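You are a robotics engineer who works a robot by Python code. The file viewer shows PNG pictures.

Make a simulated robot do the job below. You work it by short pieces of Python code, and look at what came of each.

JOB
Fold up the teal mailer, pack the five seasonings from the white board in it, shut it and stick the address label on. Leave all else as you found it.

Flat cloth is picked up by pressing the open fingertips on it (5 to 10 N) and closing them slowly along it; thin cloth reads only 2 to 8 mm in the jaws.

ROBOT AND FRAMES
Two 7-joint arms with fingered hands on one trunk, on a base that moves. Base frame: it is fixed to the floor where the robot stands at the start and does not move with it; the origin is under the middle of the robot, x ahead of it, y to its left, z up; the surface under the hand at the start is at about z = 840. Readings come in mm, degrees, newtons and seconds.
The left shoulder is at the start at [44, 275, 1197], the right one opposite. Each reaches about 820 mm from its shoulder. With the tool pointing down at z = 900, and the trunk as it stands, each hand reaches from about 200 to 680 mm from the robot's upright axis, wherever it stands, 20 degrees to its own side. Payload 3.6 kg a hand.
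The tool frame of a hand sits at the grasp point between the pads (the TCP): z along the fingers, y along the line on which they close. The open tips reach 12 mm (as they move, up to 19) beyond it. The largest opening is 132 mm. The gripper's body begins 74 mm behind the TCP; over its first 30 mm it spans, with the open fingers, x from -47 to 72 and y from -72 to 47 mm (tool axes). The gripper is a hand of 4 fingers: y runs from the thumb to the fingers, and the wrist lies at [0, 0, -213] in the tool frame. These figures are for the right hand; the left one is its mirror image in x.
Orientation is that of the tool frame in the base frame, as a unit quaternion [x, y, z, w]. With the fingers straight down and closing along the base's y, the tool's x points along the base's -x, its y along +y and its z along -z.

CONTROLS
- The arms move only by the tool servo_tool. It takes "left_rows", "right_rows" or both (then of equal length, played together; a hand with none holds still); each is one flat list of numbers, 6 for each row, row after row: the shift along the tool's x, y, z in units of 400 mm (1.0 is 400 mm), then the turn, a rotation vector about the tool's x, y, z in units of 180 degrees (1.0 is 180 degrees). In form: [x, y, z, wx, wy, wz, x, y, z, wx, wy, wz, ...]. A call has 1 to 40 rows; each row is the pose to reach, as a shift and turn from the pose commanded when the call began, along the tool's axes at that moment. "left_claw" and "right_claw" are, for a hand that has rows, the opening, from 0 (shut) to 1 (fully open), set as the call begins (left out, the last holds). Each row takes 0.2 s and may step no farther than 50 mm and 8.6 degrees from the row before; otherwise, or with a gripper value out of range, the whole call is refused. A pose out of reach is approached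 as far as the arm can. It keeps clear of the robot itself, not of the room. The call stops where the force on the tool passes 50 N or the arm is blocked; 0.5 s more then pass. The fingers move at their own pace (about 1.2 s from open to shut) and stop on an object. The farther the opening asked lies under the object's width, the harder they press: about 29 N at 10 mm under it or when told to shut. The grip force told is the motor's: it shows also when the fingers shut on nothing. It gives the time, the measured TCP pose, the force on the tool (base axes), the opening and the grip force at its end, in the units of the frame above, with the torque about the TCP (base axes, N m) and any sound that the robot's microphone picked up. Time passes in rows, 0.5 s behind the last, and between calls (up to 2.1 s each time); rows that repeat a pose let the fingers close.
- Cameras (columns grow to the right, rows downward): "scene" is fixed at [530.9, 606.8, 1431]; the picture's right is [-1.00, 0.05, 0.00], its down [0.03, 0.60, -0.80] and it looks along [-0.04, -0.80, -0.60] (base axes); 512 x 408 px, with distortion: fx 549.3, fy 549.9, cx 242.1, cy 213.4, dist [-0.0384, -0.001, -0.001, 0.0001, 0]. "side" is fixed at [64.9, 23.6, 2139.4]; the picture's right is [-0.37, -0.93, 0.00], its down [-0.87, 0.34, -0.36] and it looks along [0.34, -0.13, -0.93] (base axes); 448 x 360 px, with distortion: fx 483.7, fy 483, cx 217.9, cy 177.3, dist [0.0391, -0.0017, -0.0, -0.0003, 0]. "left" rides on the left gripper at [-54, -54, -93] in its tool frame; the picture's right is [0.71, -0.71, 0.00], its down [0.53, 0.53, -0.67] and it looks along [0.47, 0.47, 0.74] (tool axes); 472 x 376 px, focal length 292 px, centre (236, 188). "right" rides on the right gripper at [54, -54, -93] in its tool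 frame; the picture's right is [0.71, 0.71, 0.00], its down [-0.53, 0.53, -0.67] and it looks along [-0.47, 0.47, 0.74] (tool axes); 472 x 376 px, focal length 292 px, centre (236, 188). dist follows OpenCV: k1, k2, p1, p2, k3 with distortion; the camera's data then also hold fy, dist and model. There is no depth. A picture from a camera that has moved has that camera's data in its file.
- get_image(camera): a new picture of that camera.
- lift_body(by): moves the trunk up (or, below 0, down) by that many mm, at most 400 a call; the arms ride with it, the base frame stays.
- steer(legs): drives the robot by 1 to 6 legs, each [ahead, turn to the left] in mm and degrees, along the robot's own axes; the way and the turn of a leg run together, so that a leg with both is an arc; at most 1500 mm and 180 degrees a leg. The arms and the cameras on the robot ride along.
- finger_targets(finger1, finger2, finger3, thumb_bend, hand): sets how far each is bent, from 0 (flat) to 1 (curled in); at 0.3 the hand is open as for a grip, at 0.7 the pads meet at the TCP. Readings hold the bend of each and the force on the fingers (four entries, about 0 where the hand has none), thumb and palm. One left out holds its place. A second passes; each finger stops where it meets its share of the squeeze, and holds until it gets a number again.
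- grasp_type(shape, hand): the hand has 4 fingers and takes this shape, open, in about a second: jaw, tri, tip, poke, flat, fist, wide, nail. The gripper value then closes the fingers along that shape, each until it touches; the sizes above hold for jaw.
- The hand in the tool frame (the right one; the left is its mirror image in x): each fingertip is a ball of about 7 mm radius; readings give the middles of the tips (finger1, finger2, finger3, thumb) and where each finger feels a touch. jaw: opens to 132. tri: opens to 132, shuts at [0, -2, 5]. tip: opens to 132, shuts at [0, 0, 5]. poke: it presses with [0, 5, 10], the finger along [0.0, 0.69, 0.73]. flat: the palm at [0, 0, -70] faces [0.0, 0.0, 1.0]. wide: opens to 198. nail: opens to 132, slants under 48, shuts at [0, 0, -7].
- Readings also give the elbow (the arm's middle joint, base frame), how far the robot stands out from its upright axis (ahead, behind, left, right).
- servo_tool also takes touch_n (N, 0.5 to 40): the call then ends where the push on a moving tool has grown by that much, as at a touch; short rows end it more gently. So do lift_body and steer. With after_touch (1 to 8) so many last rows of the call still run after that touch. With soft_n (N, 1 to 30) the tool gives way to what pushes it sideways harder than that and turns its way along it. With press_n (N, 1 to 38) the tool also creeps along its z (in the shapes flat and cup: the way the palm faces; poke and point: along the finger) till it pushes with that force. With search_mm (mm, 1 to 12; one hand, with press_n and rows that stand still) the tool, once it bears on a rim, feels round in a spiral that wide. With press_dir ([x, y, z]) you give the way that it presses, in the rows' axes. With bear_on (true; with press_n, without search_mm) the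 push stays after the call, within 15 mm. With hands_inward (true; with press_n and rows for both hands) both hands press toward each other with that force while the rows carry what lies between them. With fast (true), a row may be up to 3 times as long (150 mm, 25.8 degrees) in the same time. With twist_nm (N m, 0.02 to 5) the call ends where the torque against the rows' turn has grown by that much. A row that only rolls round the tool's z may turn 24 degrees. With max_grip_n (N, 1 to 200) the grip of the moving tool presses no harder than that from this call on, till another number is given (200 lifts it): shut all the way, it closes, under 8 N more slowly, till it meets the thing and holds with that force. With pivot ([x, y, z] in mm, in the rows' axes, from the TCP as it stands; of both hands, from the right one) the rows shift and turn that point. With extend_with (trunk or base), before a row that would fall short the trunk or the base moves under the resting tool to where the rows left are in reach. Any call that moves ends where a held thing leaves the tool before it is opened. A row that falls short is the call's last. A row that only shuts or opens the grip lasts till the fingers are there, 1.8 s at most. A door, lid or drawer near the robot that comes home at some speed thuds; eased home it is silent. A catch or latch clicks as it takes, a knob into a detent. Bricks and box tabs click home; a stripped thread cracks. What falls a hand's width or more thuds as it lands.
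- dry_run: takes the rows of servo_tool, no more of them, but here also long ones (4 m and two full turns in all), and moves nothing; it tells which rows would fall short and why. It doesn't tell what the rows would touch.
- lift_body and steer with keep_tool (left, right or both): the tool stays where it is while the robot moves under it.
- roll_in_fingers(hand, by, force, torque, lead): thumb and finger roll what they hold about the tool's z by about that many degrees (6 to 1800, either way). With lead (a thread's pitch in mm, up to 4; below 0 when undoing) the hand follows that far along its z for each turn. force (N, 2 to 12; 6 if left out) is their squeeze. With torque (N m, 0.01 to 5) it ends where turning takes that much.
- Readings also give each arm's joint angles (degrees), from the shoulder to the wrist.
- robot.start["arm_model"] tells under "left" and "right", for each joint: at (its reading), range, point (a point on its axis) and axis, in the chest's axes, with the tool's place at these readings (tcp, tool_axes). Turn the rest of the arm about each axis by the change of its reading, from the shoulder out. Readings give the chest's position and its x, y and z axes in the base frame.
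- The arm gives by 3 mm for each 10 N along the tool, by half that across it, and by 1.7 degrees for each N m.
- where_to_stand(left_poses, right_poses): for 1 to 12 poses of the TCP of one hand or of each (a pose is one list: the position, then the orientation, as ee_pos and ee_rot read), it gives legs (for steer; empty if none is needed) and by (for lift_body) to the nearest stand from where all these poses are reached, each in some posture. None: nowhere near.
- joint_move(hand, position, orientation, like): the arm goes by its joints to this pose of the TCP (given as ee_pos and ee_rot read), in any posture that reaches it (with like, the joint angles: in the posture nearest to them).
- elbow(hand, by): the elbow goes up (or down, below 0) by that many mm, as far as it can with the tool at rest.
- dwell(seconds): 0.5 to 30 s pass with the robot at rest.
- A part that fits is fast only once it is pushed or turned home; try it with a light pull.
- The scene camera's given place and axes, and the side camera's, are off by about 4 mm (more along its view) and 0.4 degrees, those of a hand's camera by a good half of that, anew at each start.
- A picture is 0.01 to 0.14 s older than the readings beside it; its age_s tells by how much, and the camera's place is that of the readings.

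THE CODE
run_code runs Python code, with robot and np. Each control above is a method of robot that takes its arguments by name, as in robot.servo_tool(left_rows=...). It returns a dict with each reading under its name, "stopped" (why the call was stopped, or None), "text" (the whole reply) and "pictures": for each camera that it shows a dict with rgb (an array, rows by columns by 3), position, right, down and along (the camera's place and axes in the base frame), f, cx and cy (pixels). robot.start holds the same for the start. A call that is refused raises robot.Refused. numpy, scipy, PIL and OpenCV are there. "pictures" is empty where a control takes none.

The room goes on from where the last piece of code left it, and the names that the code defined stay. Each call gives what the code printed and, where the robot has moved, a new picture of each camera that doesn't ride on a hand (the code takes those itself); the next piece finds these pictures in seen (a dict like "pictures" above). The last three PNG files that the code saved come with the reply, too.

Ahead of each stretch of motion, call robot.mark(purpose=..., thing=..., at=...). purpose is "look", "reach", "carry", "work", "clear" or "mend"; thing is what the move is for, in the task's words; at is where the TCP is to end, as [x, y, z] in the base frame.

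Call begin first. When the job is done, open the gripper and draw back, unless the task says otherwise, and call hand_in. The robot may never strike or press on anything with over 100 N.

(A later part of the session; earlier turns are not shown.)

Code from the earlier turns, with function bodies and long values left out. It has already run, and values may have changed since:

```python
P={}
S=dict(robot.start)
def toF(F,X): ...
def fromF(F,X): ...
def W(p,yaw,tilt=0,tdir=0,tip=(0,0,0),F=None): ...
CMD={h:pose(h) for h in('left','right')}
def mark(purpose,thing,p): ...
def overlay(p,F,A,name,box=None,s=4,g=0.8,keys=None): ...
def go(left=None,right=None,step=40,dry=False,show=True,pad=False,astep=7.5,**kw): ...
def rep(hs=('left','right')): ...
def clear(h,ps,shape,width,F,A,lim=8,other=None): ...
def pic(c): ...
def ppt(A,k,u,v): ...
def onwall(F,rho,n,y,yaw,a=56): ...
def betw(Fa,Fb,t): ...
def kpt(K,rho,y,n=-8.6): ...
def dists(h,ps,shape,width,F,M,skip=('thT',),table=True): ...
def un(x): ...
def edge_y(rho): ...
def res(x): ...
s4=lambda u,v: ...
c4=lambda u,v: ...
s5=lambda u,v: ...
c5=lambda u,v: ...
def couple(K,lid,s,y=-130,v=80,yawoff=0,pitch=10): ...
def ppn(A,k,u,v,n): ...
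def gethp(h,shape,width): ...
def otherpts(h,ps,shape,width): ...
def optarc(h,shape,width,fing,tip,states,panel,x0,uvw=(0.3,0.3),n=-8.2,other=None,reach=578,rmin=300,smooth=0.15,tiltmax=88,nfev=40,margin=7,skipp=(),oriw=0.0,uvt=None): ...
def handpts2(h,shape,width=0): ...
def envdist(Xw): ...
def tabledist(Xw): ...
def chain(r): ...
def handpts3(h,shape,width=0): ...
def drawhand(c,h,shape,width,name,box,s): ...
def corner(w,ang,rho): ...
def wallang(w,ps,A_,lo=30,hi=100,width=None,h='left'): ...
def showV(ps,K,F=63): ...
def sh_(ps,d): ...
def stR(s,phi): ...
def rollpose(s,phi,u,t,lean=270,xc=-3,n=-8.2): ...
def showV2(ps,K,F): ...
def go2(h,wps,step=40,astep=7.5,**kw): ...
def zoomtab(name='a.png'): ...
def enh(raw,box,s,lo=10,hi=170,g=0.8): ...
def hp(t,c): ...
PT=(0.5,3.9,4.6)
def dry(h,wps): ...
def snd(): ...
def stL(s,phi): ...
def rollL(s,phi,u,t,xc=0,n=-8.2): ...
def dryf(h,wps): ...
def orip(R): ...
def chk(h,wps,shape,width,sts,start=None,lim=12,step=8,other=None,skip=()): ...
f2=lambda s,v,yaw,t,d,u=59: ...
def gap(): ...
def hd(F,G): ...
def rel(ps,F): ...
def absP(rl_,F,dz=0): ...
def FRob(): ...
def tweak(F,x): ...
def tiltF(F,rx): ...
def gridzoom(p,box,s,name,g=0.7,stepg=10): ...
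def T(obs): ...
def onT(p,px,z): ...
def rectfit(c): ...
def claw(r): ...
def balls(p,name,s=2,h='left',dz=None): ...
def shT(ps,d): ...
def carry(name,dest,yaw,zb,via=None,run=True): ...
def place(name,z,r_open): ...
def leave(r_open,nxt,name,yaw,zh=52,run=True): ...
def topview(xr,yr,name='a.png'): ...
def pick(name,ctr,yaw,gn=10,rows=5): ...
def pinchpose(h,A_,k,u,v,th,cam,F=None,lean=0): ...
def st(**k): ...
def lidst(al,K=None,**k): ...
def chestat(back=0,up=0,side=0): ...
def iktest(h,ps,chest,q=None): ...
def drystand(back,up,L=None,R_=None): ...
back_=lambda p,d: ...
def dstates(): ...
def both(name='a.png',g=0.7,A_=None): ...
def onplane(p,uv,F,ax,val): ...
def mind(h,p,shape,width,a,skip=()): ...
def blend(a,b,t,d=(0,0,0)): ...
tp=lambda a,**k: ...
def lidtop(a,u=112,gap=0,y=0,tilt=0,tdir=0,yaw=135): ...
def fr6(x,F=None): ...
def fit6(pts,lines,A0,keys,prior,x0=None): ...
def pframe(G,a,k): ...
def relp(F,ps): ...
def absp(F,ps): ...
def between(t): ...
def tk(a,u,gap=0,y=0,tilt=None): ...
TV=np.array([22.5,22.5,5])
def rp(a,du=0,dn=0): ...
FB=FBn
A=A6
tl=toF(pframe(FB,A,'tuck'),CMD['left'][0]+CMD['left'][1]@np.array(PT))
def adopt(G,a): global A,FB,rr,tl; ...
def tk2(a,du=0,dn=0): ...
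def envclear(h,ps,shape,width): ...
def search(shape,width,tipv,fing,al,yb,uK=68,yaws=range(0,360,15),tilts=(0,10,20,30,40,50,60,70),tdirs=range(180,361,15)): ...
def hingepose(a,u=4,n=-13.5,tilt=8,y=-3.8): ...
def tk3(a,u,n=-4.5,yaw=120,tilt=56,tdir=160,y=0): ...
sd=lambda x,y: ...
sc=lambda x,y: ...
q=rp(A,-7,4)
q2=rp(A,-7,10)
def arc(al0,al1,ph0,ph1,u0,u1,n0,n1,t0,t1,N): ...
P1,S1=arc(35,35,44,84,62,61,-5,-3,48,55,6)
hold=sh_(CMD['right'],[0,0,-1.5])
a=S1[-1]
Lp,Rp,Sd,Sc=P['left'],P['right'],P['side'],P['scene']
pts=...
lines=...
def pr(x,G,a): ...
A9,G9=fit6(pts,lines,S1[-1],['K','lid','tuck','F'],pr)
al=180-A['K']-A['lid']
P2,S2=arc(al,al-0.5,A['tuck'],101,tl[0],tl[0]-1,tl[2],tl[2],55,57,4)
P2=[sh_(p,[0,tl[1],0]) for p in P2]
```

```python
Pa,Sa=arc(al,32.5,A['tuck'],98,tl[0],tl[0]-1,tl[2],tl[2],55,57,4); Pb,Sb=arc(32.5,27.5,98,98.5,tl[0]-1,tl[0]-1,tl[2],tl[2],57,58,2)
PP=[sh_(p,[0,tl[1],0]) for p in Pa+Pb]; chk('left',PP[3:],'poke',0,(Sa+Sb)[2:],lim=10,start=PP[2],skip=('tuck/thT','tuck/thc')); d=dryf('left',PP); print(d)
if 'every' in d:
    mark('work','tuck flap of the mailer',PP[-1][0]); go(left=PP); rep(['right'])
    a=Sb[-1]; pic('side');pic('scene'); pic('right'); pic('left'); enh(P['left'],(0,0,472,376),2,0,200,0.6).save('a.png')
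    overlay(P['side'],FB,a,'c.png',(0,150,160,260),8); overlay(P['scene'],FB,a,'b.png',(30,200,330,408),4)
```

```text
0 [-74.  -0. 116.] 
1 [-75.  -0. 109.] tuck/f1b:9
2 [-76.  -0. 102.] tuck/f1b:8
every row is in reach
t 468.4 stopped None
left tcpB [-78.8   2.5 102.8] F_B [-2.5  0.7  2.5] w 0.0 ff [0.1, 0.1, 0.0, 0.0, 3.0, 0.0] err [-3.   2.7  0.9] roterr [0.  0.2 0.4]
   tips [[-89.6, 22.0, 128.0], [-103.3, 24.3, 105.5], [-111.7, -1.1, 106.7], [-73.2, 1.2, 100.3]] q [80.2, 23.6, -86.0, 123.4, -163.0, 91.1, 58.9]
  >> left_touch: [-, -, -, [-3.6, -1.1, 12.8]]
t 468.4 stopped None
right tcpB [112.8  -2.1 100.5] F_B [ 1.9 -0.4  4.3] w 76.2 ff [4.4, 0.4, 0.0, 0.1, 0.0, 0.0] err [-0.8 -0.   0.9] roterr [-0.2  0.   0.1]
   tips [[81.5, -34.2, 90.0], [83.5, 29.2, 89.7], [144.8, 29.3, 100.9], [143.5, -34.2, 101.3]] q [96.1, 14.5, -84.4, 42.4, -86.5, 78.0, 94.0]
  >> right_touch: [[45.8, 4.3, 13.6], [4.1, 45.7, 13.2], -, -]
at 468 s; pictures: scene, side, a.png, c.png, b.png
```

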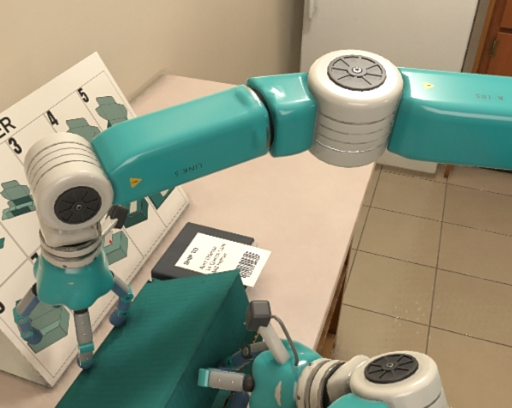

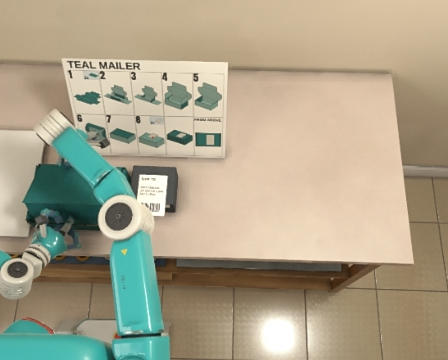

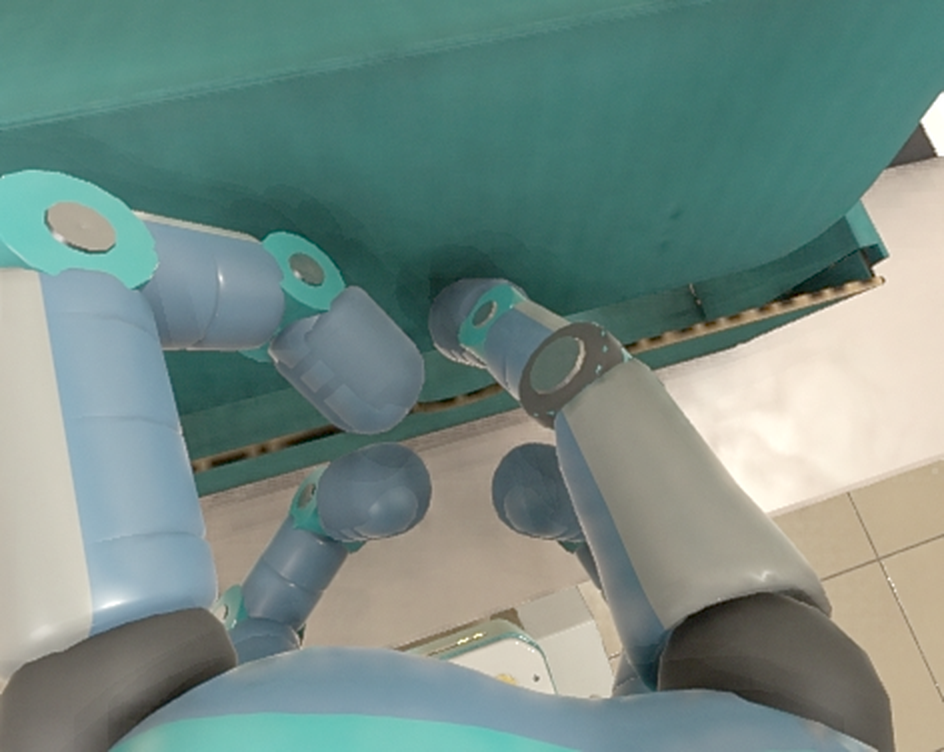

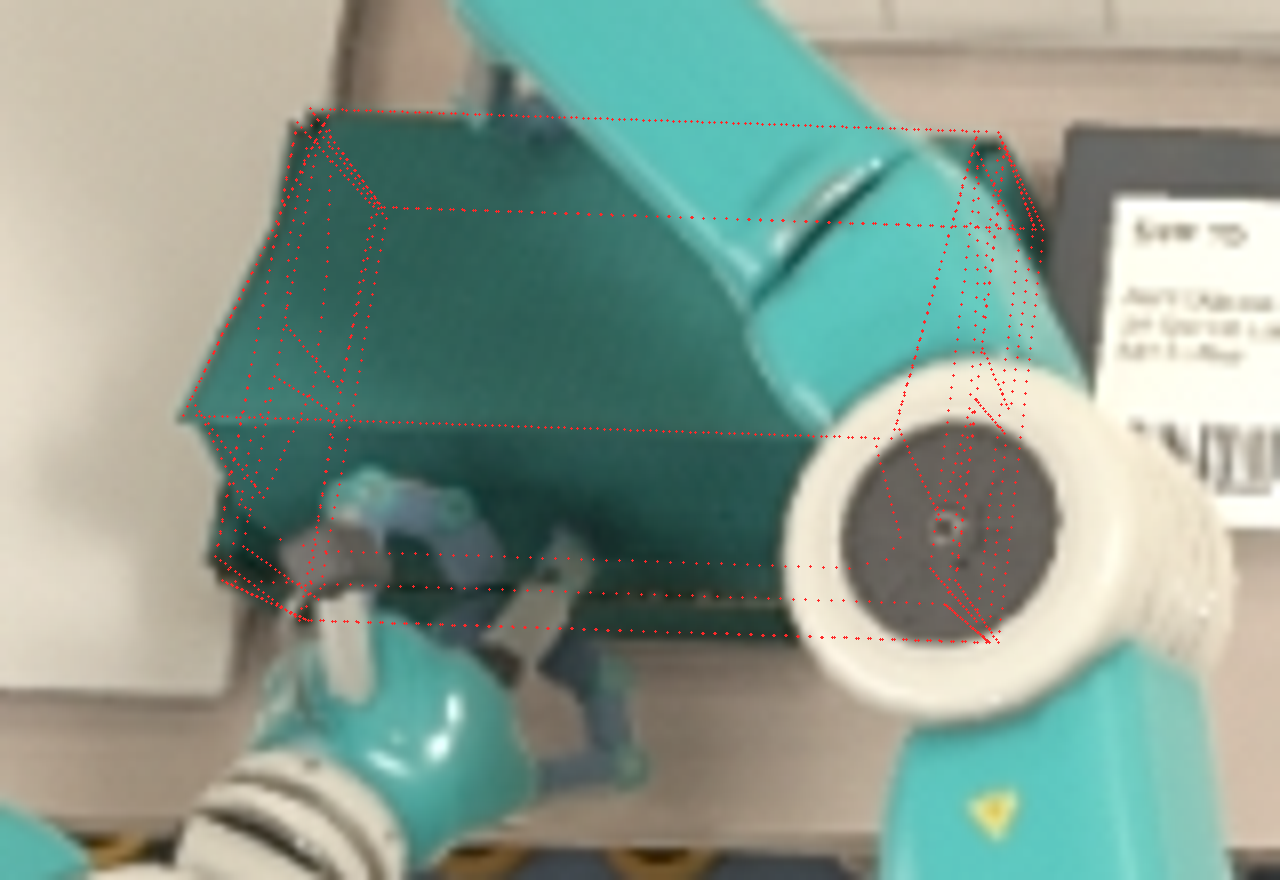

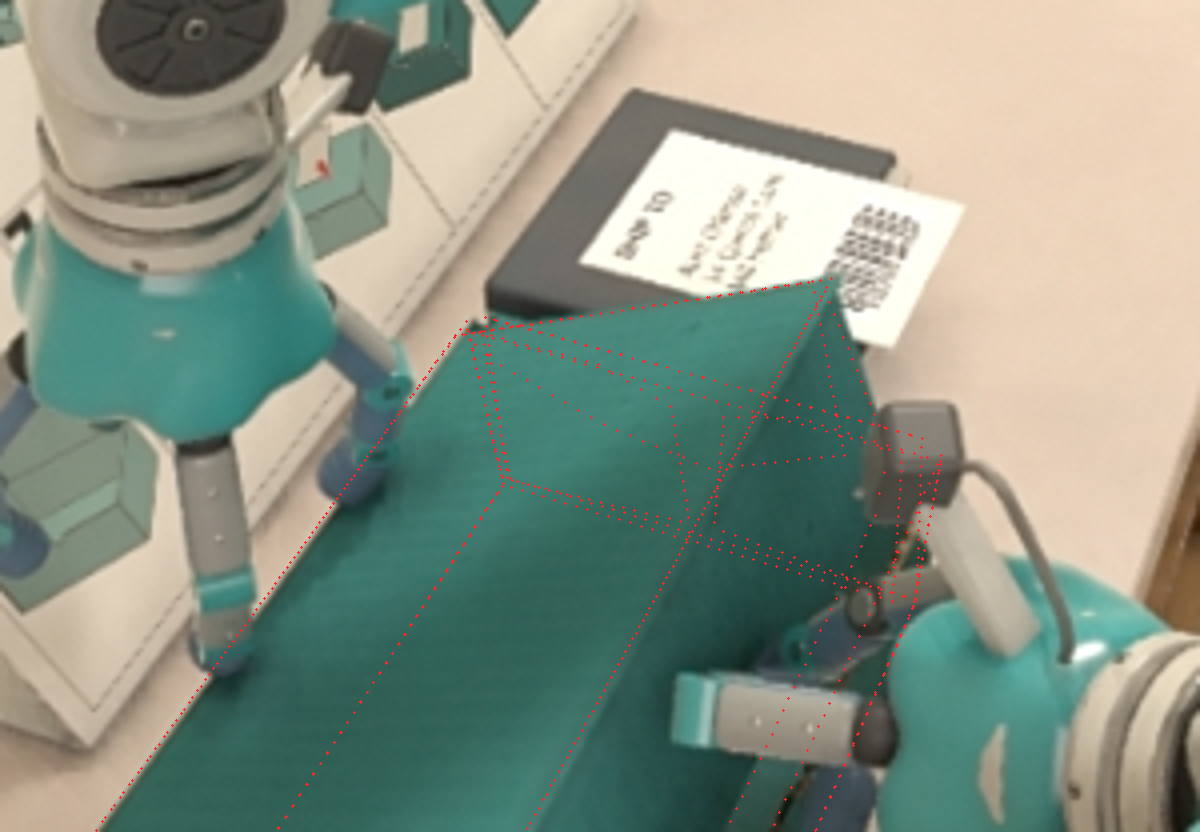

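```python
Pc,Sc_=arc(27.5,21,98.5,97,tl[0]-1,tl[0]-2,tl[2],tl[2],58,58,3)
PP=[sh_(p,[0,tl[1],0]) for p in Pc]; chk('left',PP,'poke',0,[Sb[-1]]+Sc_,lim=10,skip=('tuck/thT','tuck/thc')); d=dryf('left',PP); print(d, ppt(Sc_[-1],'tuck',71.5,0))
```

```text
0 [-77.  -0.  97.] tuck/f1b:7 F/f2b:9 F/thT:10 tuck/f1c:10
1 [-77.  -0.  91.] F/thT:6 tuck/f1b:6 F/f2b:8 F/f2c:9 tuck/f1c:9
2 [-78.  -0.  86.] F/thT:2 F/thc:5 tuck/f1b:5 F/f2b:8 tuck/f1c:8
every row is in reach [-74.6   0.   62.9]
at 468 s; pictures: scene, side
```

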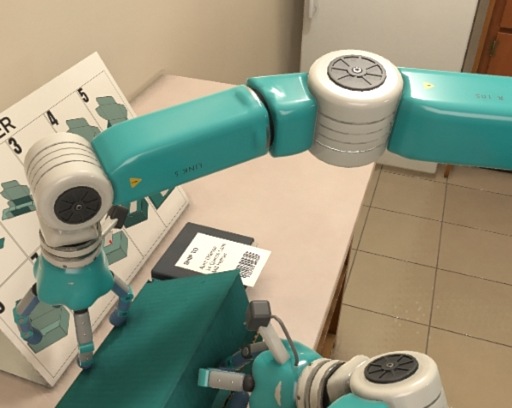

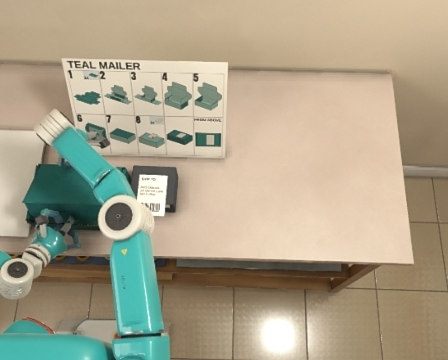

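```python
mark('work','tuck flap of the mailer',PP[-1][0]); go(left=PP); rep(['right'])
a=Sc_[-1]; pic('side');pic('scene'); pic('right'); pic('left'); enh(P['left'],(0,0,472,376),2,0,200,0.6).save('a.png')
overlay(P['side'],FB,a,'c.png',(0,150,160,260),8); overlay(P['scene'],FB,a,'b.png',(30,200,330,408),4)
```

```text
t 469.4 stopped None
left tcpB [-81.2   2.3  86.8] F_B [-2.9 -0.1  2.4] w 0.0 ff [0.0, 0.0, 0.1, 0.0, 2.9, 0.0] err [-3.2  2.5  1.1] roterr [-0.1  0.2  0.2]
   tips [[-91.9, 21.9, 112.0], [-105.7, 24.2, 89.5], [-114.2, -1.2, 90.7], [-76.0, -0.9, 84.3]] q [81.5, 23.0, -89.7, 122.8, -164.1, 90.1, 62.5]
  >> left_touch: [-, -, -, [-4.1, -0.8, 13.7]]
t 469.4 stopped None
right tcpB [112.7  -2.2 100.3] F_B [1.7 0.1 3.8] w 75.9 ff [4.0, 0.4, 0.0, 0.1, 0.1, 0.0] err [-1.  -0.1  0.7] roterr [-0.2  0.   0.1]
   tips [[81.4, -34.2, 89.8], [83.3, 29.1, 89.5], [144.6, 29.2, 100.7], [143.4, -34.3, 101.1]] q [96.3, 14.7, -84.3, 42.6, -86.4, 78.2, 94.1]
  >> right_touch: [[45.7, 4.3, 13.1], [4.2, 45.6, 12.9], -, -]
at 469 s; pictures: scene, side, a.png, c.png, b.png
```

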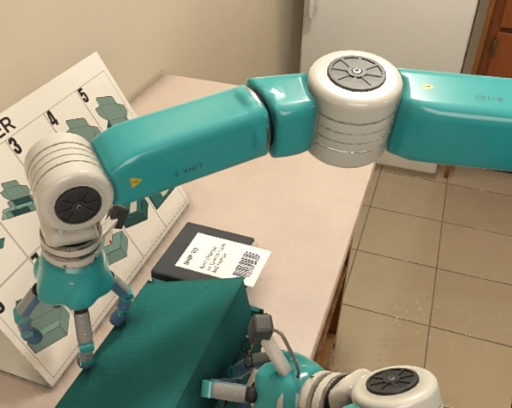

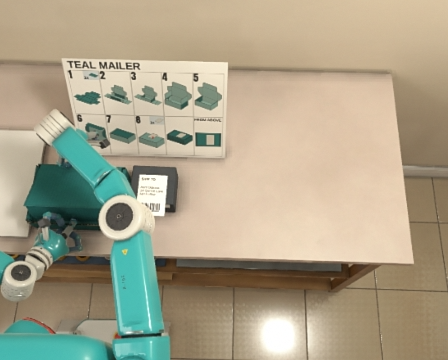

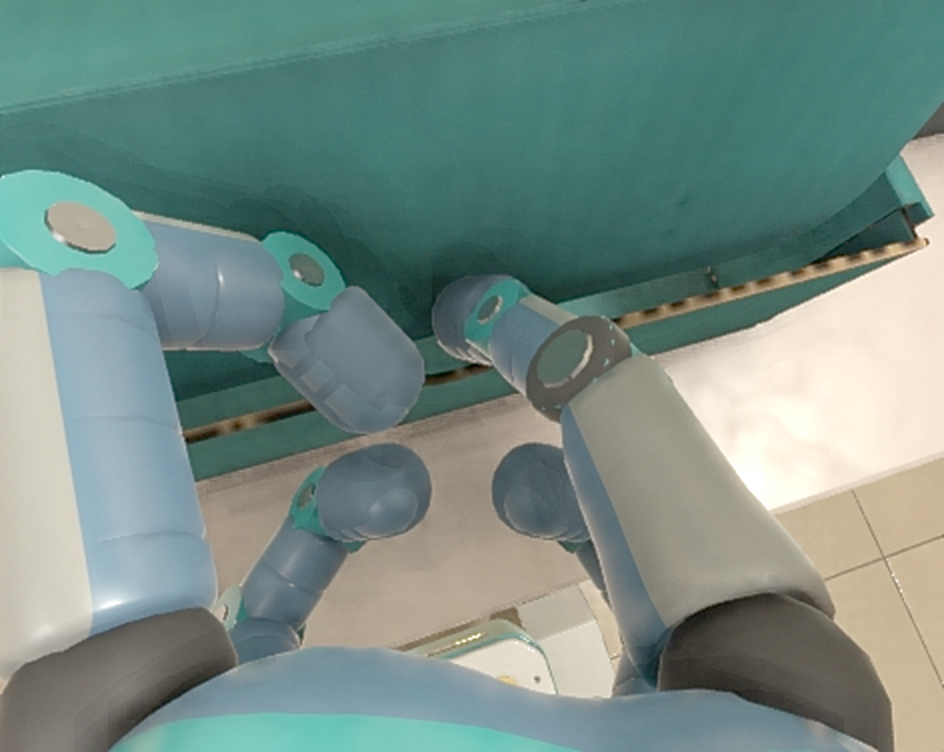

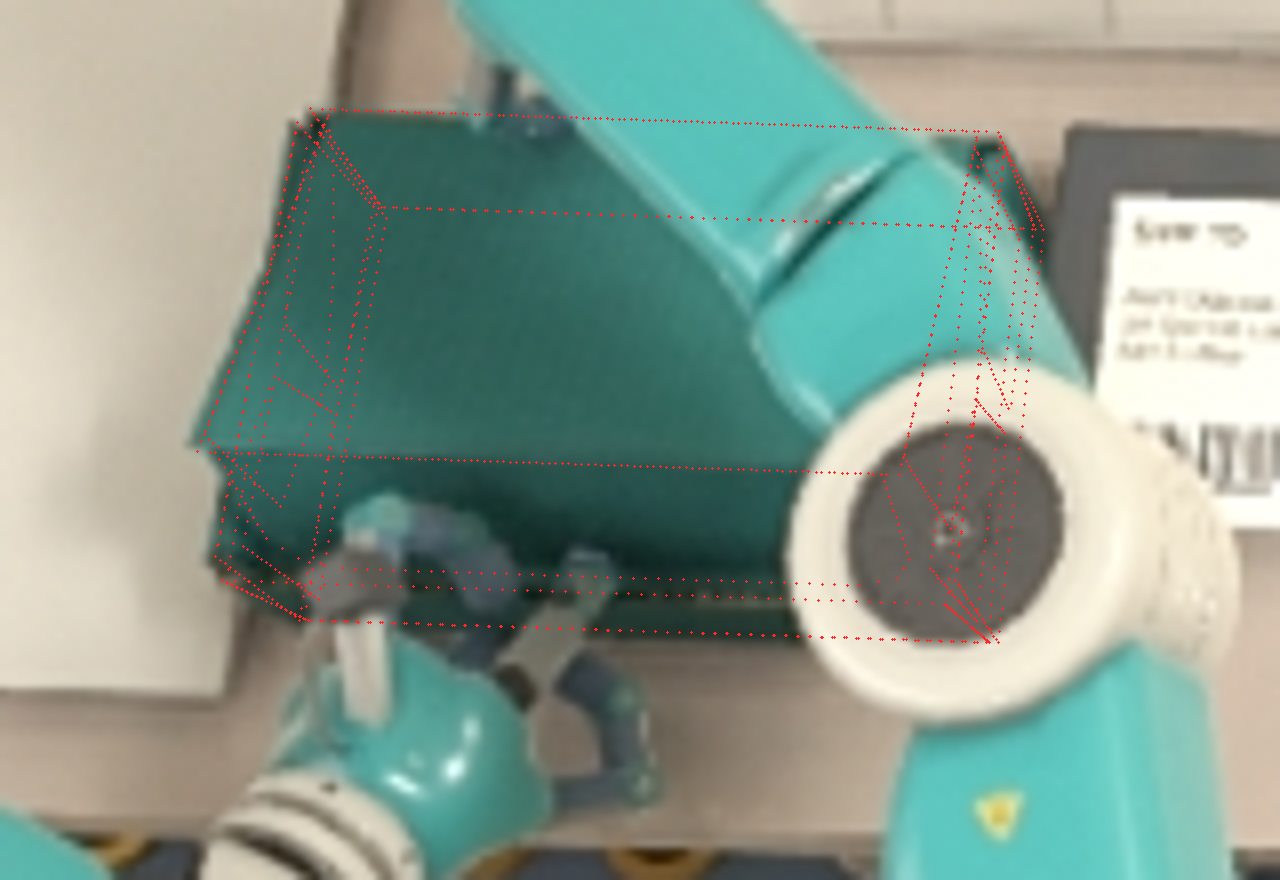

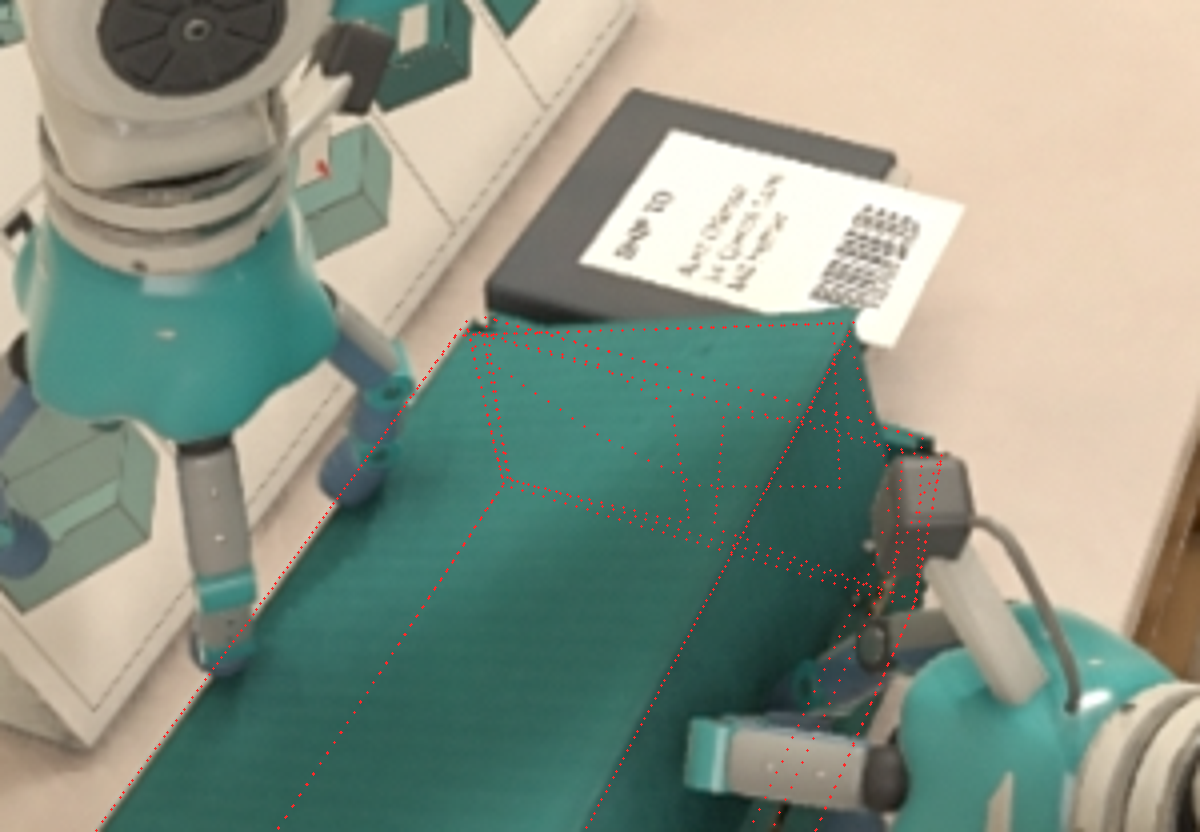

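```python
A=lidst(22.8,tuck=96); R_keep=CMD['right'][1]
rr=toF(pframe(FB,A,'lid'),CMD['right'][0]+R_keep@TV); print(rr)
def rq(al,u,n): return (fromF(pframe(FB,lidst(al),'lid'),[u,-1.5,n])-R_keep@TV,R_keep)
glide=[rq(23,12,-14)+(12,),rq(23.5,60,-15)+(30,),rq(23.5,112,-14)+(30,),rq(22,120,-11)+(10,)]
c=CMD['left']; Lout=[sh_(c,[-6,0,2]),sh_(c,[-16,0,5]),sh_(c,[-28,2,8]),sh_(c,[-38,4,10])]
down=[rq(al,120,-11) for al in(19,15.5,12,8.5)]
chk('right',glide,'jaw',76,A,lim=12,other=(c,'poke',0),skip=('lid/f1','lid/f2','K/'))
for l_,r_,al in zip(Lout,down,(19,15.5,12,8.5)): print(clear('left',l_,'poke',0,FB,lidst(al,tuck=90),12,(r_,'jaw',76)))
print(dryf('right',glide+down+[rq(-2,120,-11)]),dryf('left',Lout))
```

```text
[  3.3  -1.5 -10.1]
0 [107.  -2. 107.] 
1 [ 64.  -2. 127.] 
2 [ 16.  -2. 146.] 
3 [  6.  -2. 144.] 
tuck/thT:-3 F/thT:-2 F/thc:6 tuck/thc:6 tuck/f1b:9
F/thT:2 tuck/thT:10


every row is in reach every row is in reach
at 469 s; pictures: scene, side
```

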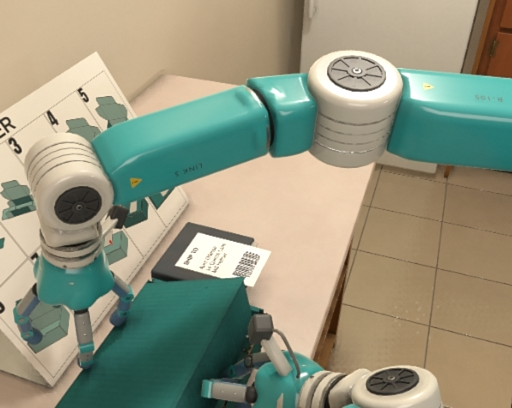

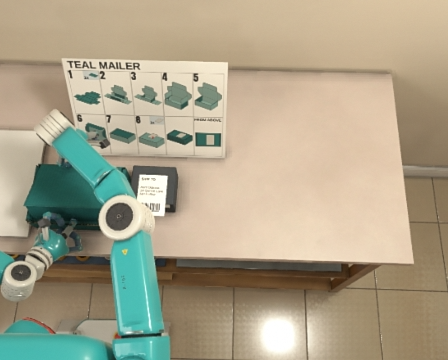

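```python
Lout=[sh_(c,[-3,0,4]),sh_(c,[-12,0,9]),sh_(c,[-25,2,12]),sh_(c,[-38,4,12])]
mark('reach','lid of the mailer',glide[-1][0]); go(right=glide); print(S['left_finger forces'])
pic('scene'); overlay(P['scene'],FB,A,'a.png',(30,200,330,408),4)
if S['stopped'] is None and max(S['right_finger forces'])<8:
    mark('work','lid of the mailer',rq(0,120,-11)[0]); go(left=Lout,right=down); snd()
a=lidst(8.5,tuck=90); pic('side');pic('scene'); pic('right'); pic('left')
enh(P['left'],(0,0,472,376),2,0,200,0.6).save('c.png'); overlay(P['scene'],FB,a,'b.png',(30,200,330,408),4)
```

```text
t 471.3 stopped None
right tcpB [  2.2  -2.5 145.6] F_B [ 3.1 -0.6  3.5] w 74.7 ff [2.0, 1.6, 0.1, 0.1, 0.0, 0.1] err [-3.4 -0.4  1.5] roterr [ 0.2 -0.3  0. ]
   tips [[-26.8, -33.3, 134.9], [-25.7, 27.9, 135.0], [34.2, 28.8, 146.4], [32.9, -34.7, 146.4]] q [100.7, 31.0, -83.2, 84.3, -86.6, 80.6, 120.8]
  >> right_touch: [[44.1, 3.8, 13.1], [3.7, 43.9, 13.6], -, -]
[0.0, 0.0, 0.1, 0.0, 0.6, 0.1]
t 472.6 stopped None
left tcpB [-118.4    6.1   97.7] F_B [-0.3 -0.5  0.7] w 0.0 ff [0.1, 0.0, 0.1, 0.0, 0.1, 0.0] err [-2.4  2.3  0. ] roterr [-0.1  0.2  0.2]
   tips [[-129.1, 25.7, 122.9], [-142.9, 28.0, 100.4], [-151.4, 2.6, 101.6], [-113.4, 3.8, 94.6]] q [88.2, 20.7, -94.2, 129.0, -160.3, 95.8, 71.8]
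right tcpB [ -6.9  -2.4 114.7] F_B [-0.4 -0.3  1.9] w 76.8 ff [0.4, 1.0, 0.0, 0.0, 0.1, 0.0] err [-2.6 -0.2 -2.9] roterr [0.1 0.1 0. ]
   tips [[-38.2, -33.9, 103.7], [-37.3, 30.6, 102.8], [25.1, 29.0, 115.3], [23.8, -34.5, 115.4]] q [98.2, 30.5, -85.0, 87.0, -89.0, 78.2, 123.5]
  >> right_touch: [[47.7, 4.1, 12.5], [3.9, 47.1, 12.5], -, -]
['time: 472.6', 'stops so far: 1, the hardest at 54 N']
at 473 s; pictures: scene, side, a.png, c.png, b.png
```

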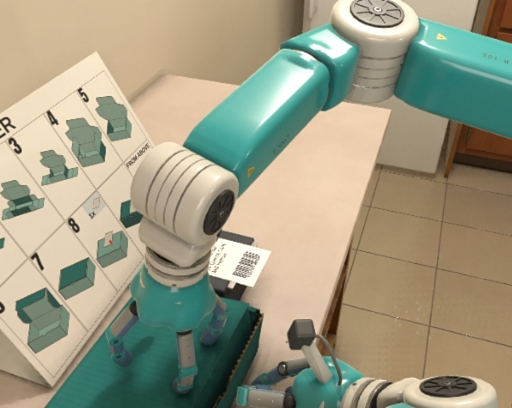

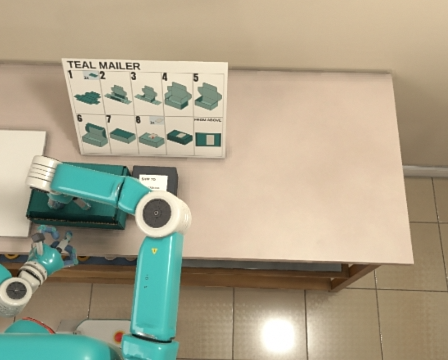

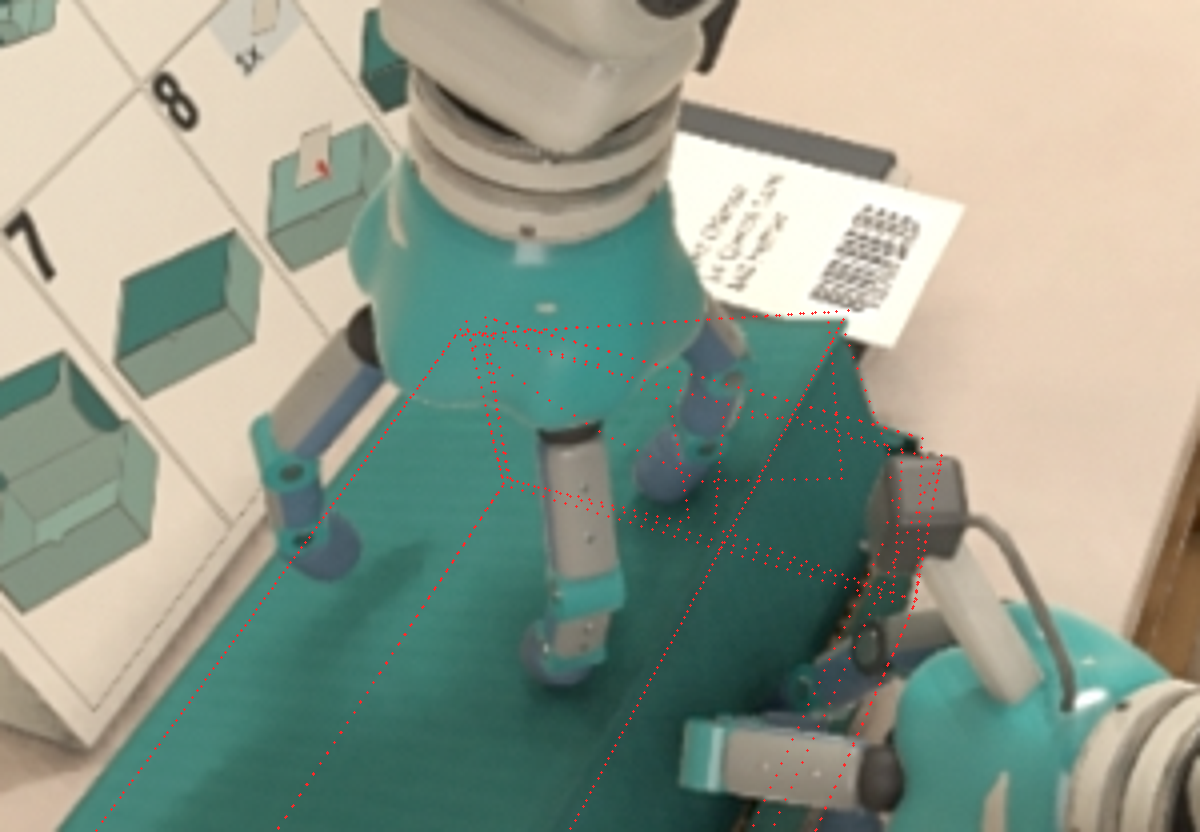

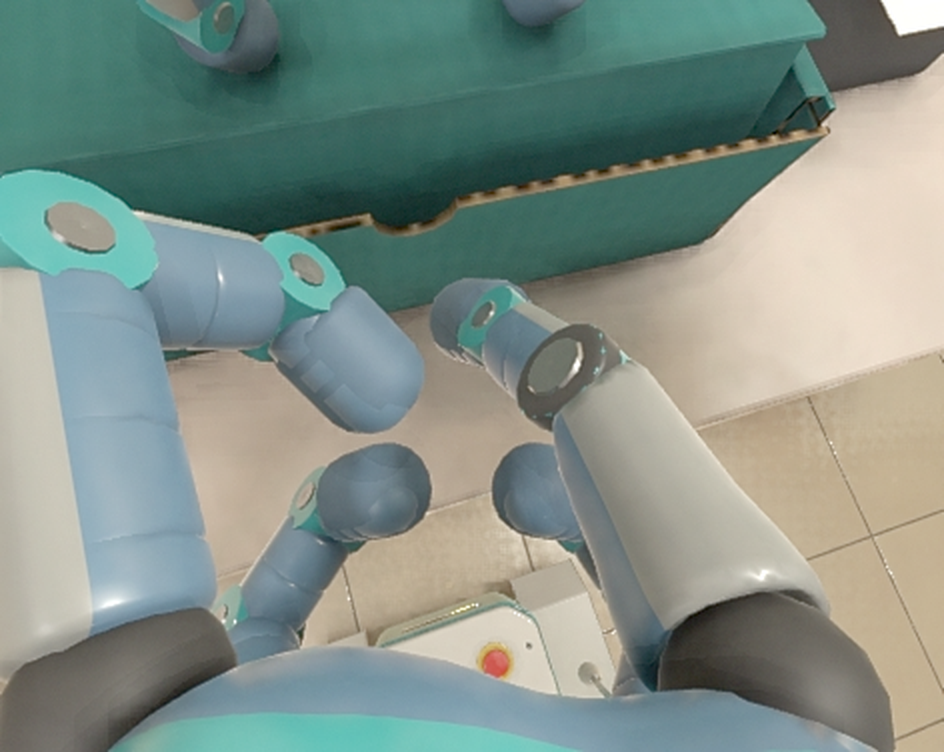

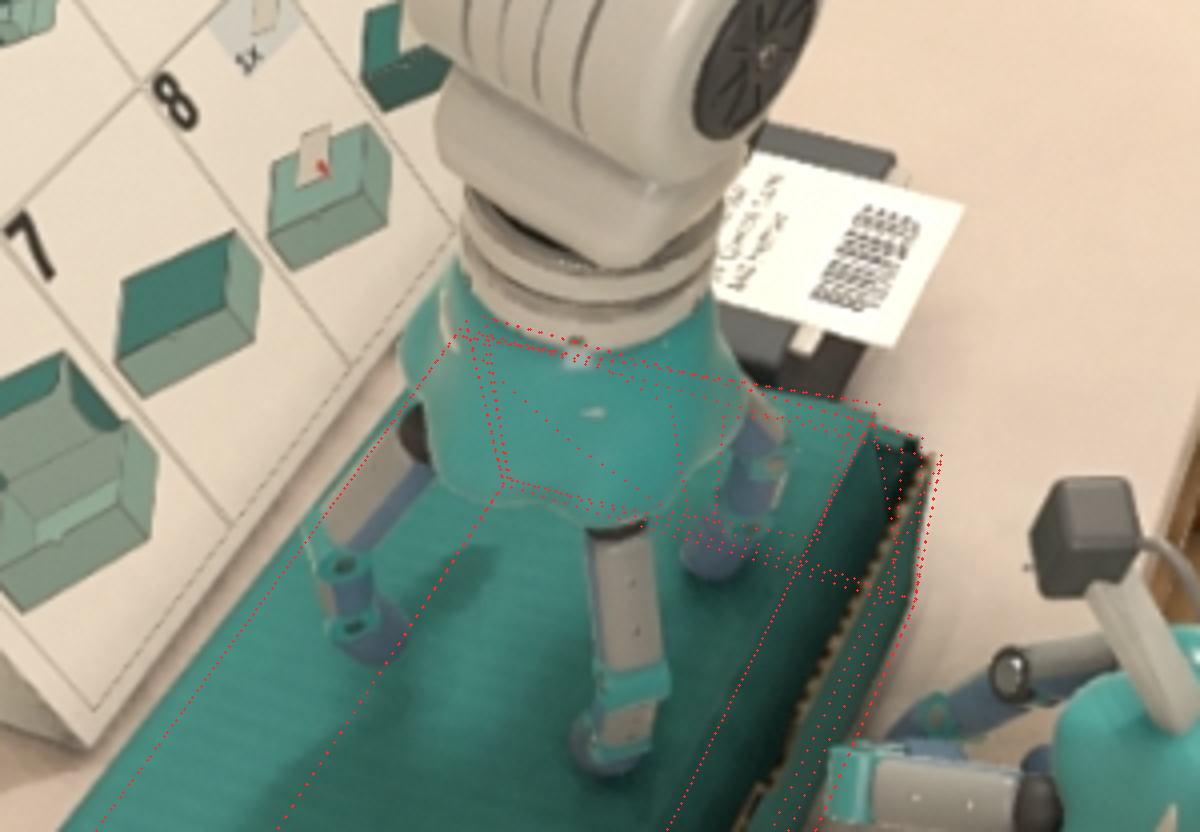

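```python
c=CMD['right']; mark('work','lid of the mailer',sh_(c,[-1,0,-21])[0])
go(right=[sh_(c,[-0.7,0,-12])+(12,),sh_(c,[-1,0,-28])+(3,)],touch_n=9); snd()
pic('side');pic('scene'); pic('right'); pic('left')
enh(P['left'],(0,0,472,376),2,0,200,0.6).save('c.png'); enh(P['scene'],(30,200,330,408),4,0,255,0.7).save('b.png'); enh(P['side'],(0,150,160,260),8,0,255,0.7).save('a.png')
```

```text
t 474.9 stopped stopped in row 8 (right hand): the force on the tool changed by as much as was asked; the commanded pose now lies on the row's line, as far along as the tool got
right tcpB [-7.8 -2.  96. ] F_B [-0.7 -1.3  4. ] w 75.6 ff [0.6, 3.9, 0.0, 0.0, 0.0, 0.1] err [-0.2 -0.2  1.2] roterr [0. 0. 0.]
   tips [[-37.4, -32.3, 85.4], [-36.8, 29.1, 86.0], [24.1, 29.4, 96.5], [22.9, -34.1, 96.6]] q [96.5, 29.8, -86.1, 87.1, -90.7, 76.6, 124.1]
  >> right_touch: [[45.2, 3.7, 13.3], [3.8, 45.0, 13.3], -, -]
['time: 474.9', 'stops so far: 1, the hardest at 54 N', "stopped in row 8 (right hand): the force on the tool changed by as much as was asked; the commanded pose now lies on the row's line, as far along as the tool got"]
at 475 s; pictures: scene, side, c.png, b.png, a.png
```

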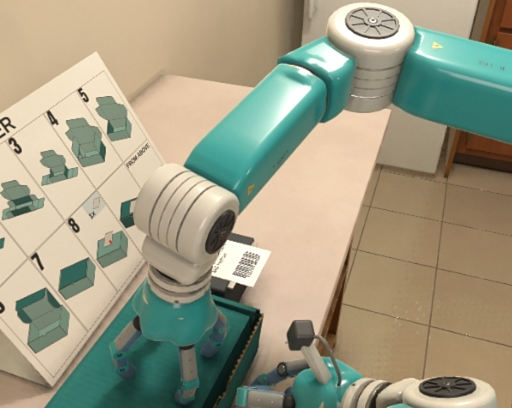

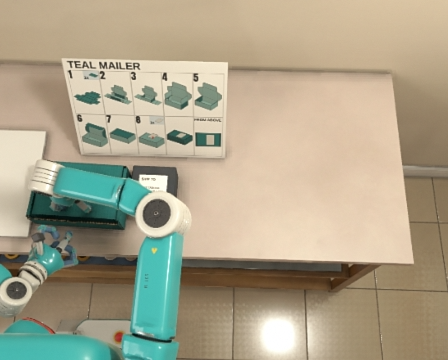

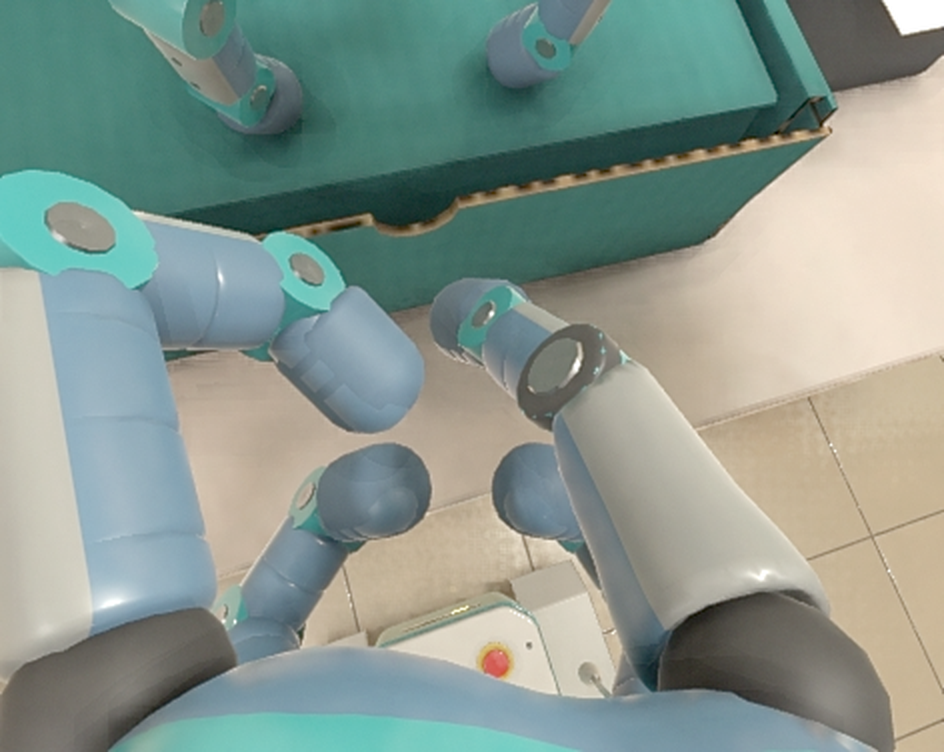

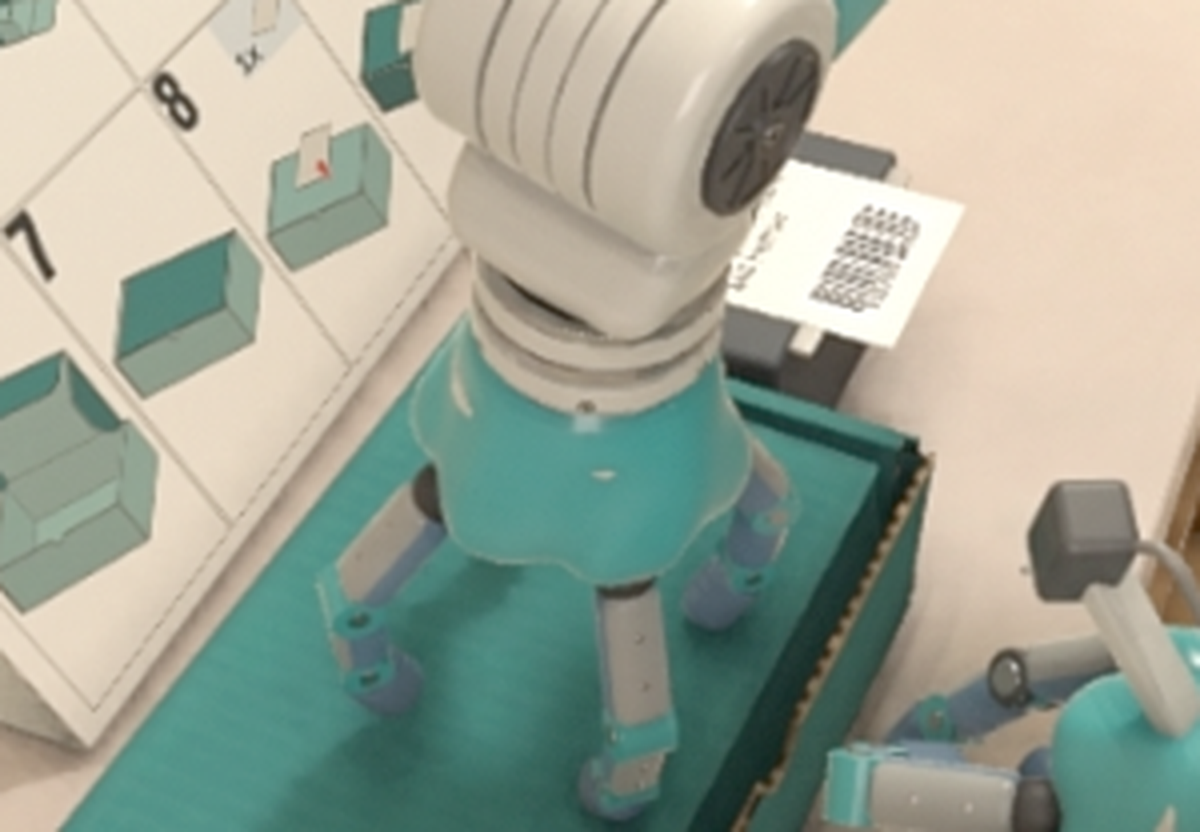

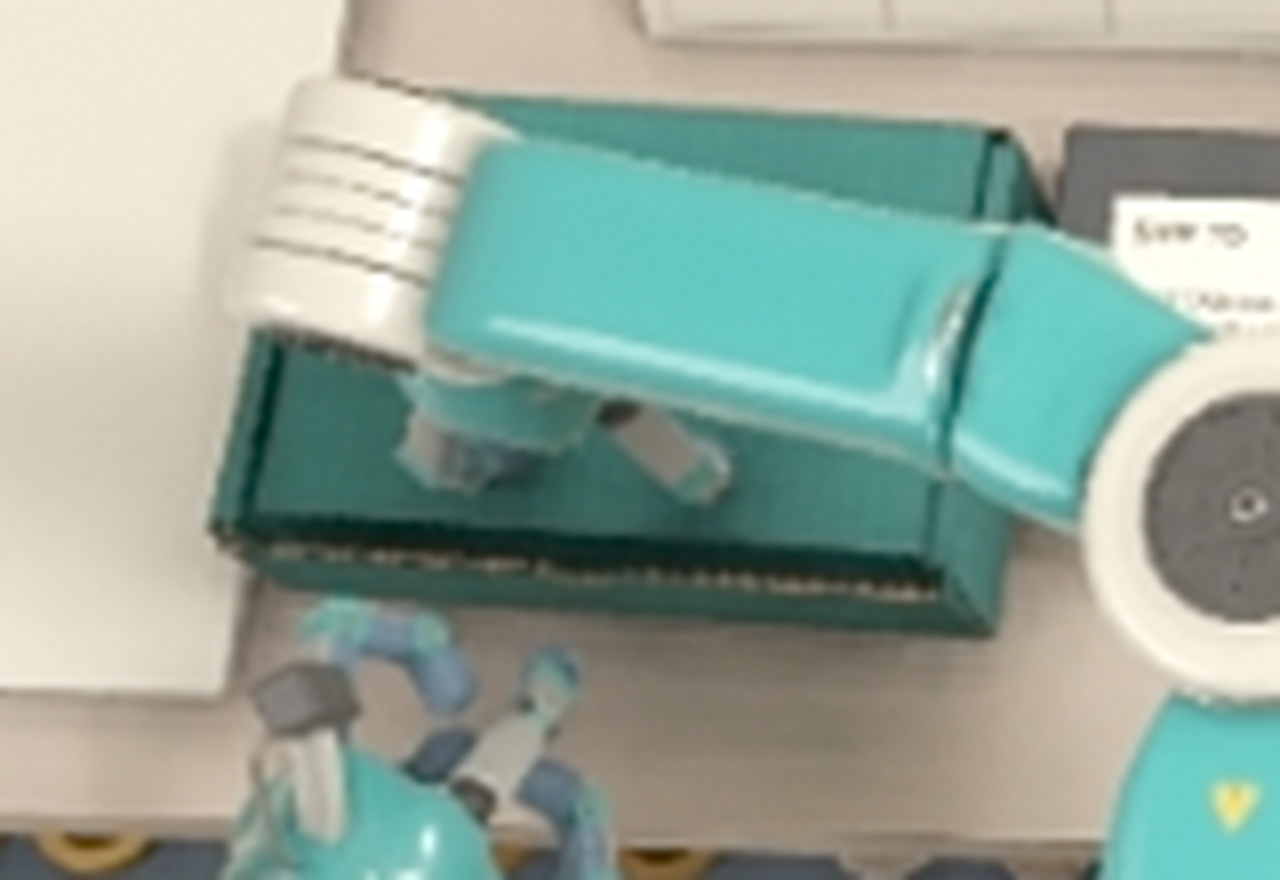

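```python
Lp,Rp,Sd,Sc=P['left'],P['right'],P['side'],P['scene']
pts=[(Sd,'lid',0,-110,sd(985,127)),(Sd,'base',-76.5,-120,sd(993,635)),(Sd,'sL',78.5,-76.5,sd(208,523)),(Sd,'tuck',0,110,sd(258,512)),(Sd,'tuck',0,-110,sd(925,555)),(Lp,'F',77,-117,np.array([415,65])),(Lp,'tuck',0,-110,np.array([388,51])),(Lp,'base',-76.5,-120,np.array([358,119])),(Sc,'F',77,-117,sc(932,455)),(Sc,'tuck',0,-110,sc(876,464))]
lines=[(Sc,'lid',(0,-100),(0,60),sc(62,832)),(Sc,'lid',(0,-100),(0,60),sc(400,390)),(Sc,'F',(77,-80),(77,60),sc(738,830)),(Sc,'tuck',(0,-80),(0,60),sc(690,830)),(Sd,'F',(0,-80),(0,60),sd(500,604)),(Sd,'lid',(0,-80),(0,60),sd(480,92))]
def pr(x,G,a): return [x[2]*3,x[3]*5,x[4]*5]
A10,G10=fit6(pts,lines,lidst(-1.5,tuck=82),['K','lid','F'],pr,x0=[6,0,0,0,0,0]); print('alpha',180-A10['K']-A10['lid']); adopt(G10,A10)
print('crease',ppt(A,'tuck',0,0).round(1),'wall top',ppt(A,'F',77,0).round(1))
def fp(F_,gap=0,u=60,y=25,yaw=122,tilt=60,tdir=163): return W(ppn(st(F=F_),'F',u,y,-(6+gap)),yaw,tilt,tdir,tip=PT)
ws=[fp(A['F'],14),fp(A['F']),sh_(fp(90),[8,0,0])]
chk('left',ws[:2],'poke',0,A,lim=14,other=(CMD['right'],'jaw',76)); print(clear('left',fp(90),'poke',0,FB,st(F=90),14,(sh_(CMD['right'],[-6,0,0]),'jaw',76)),dryf('left',ws))
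```

```text
[ 6.1 -0.7  0.  -0.2 -0.  -1.6] {'K': np.float64(86.0), 'lid': np.float64(96.5), 'F': np.float64(85.1)} [ 0.2 -0.4  0.2 -0.1  1.   0.7  0.4 -0.1  0.5 -0.7  1.9 -0.6  1.   0.4 -3.5  1.  -1.   0.  -0.8  1.4 -0.1 -0.8 -0.5  1.3 -0.2 -0.3  0.1 -1.  -0. ]
alpha -2.5126300840571503
FB [138.2 620.    0. ] tl [-15.2   2.5 -53.6] rr [125.7  -1.7 -11.3]
crease [-67.5   0.   72.2] wall top [-83.1   0.   78.1]
0 [-104.   24.   65.] F/thT:10
1 [-91.  24.  66.] F/thT:-4 F/thc:2 F/thb:7 tuck/thT:9 F/f1b:11 F/f1c:11 F/f1T:12
F/thT:-4 F/thc:2 tuck/thT:4 F/thb:8 lid/thT:8 lid/thc:11 tuck/thc:11 every row is in reach
at 475 s; pictures: scene, side
```

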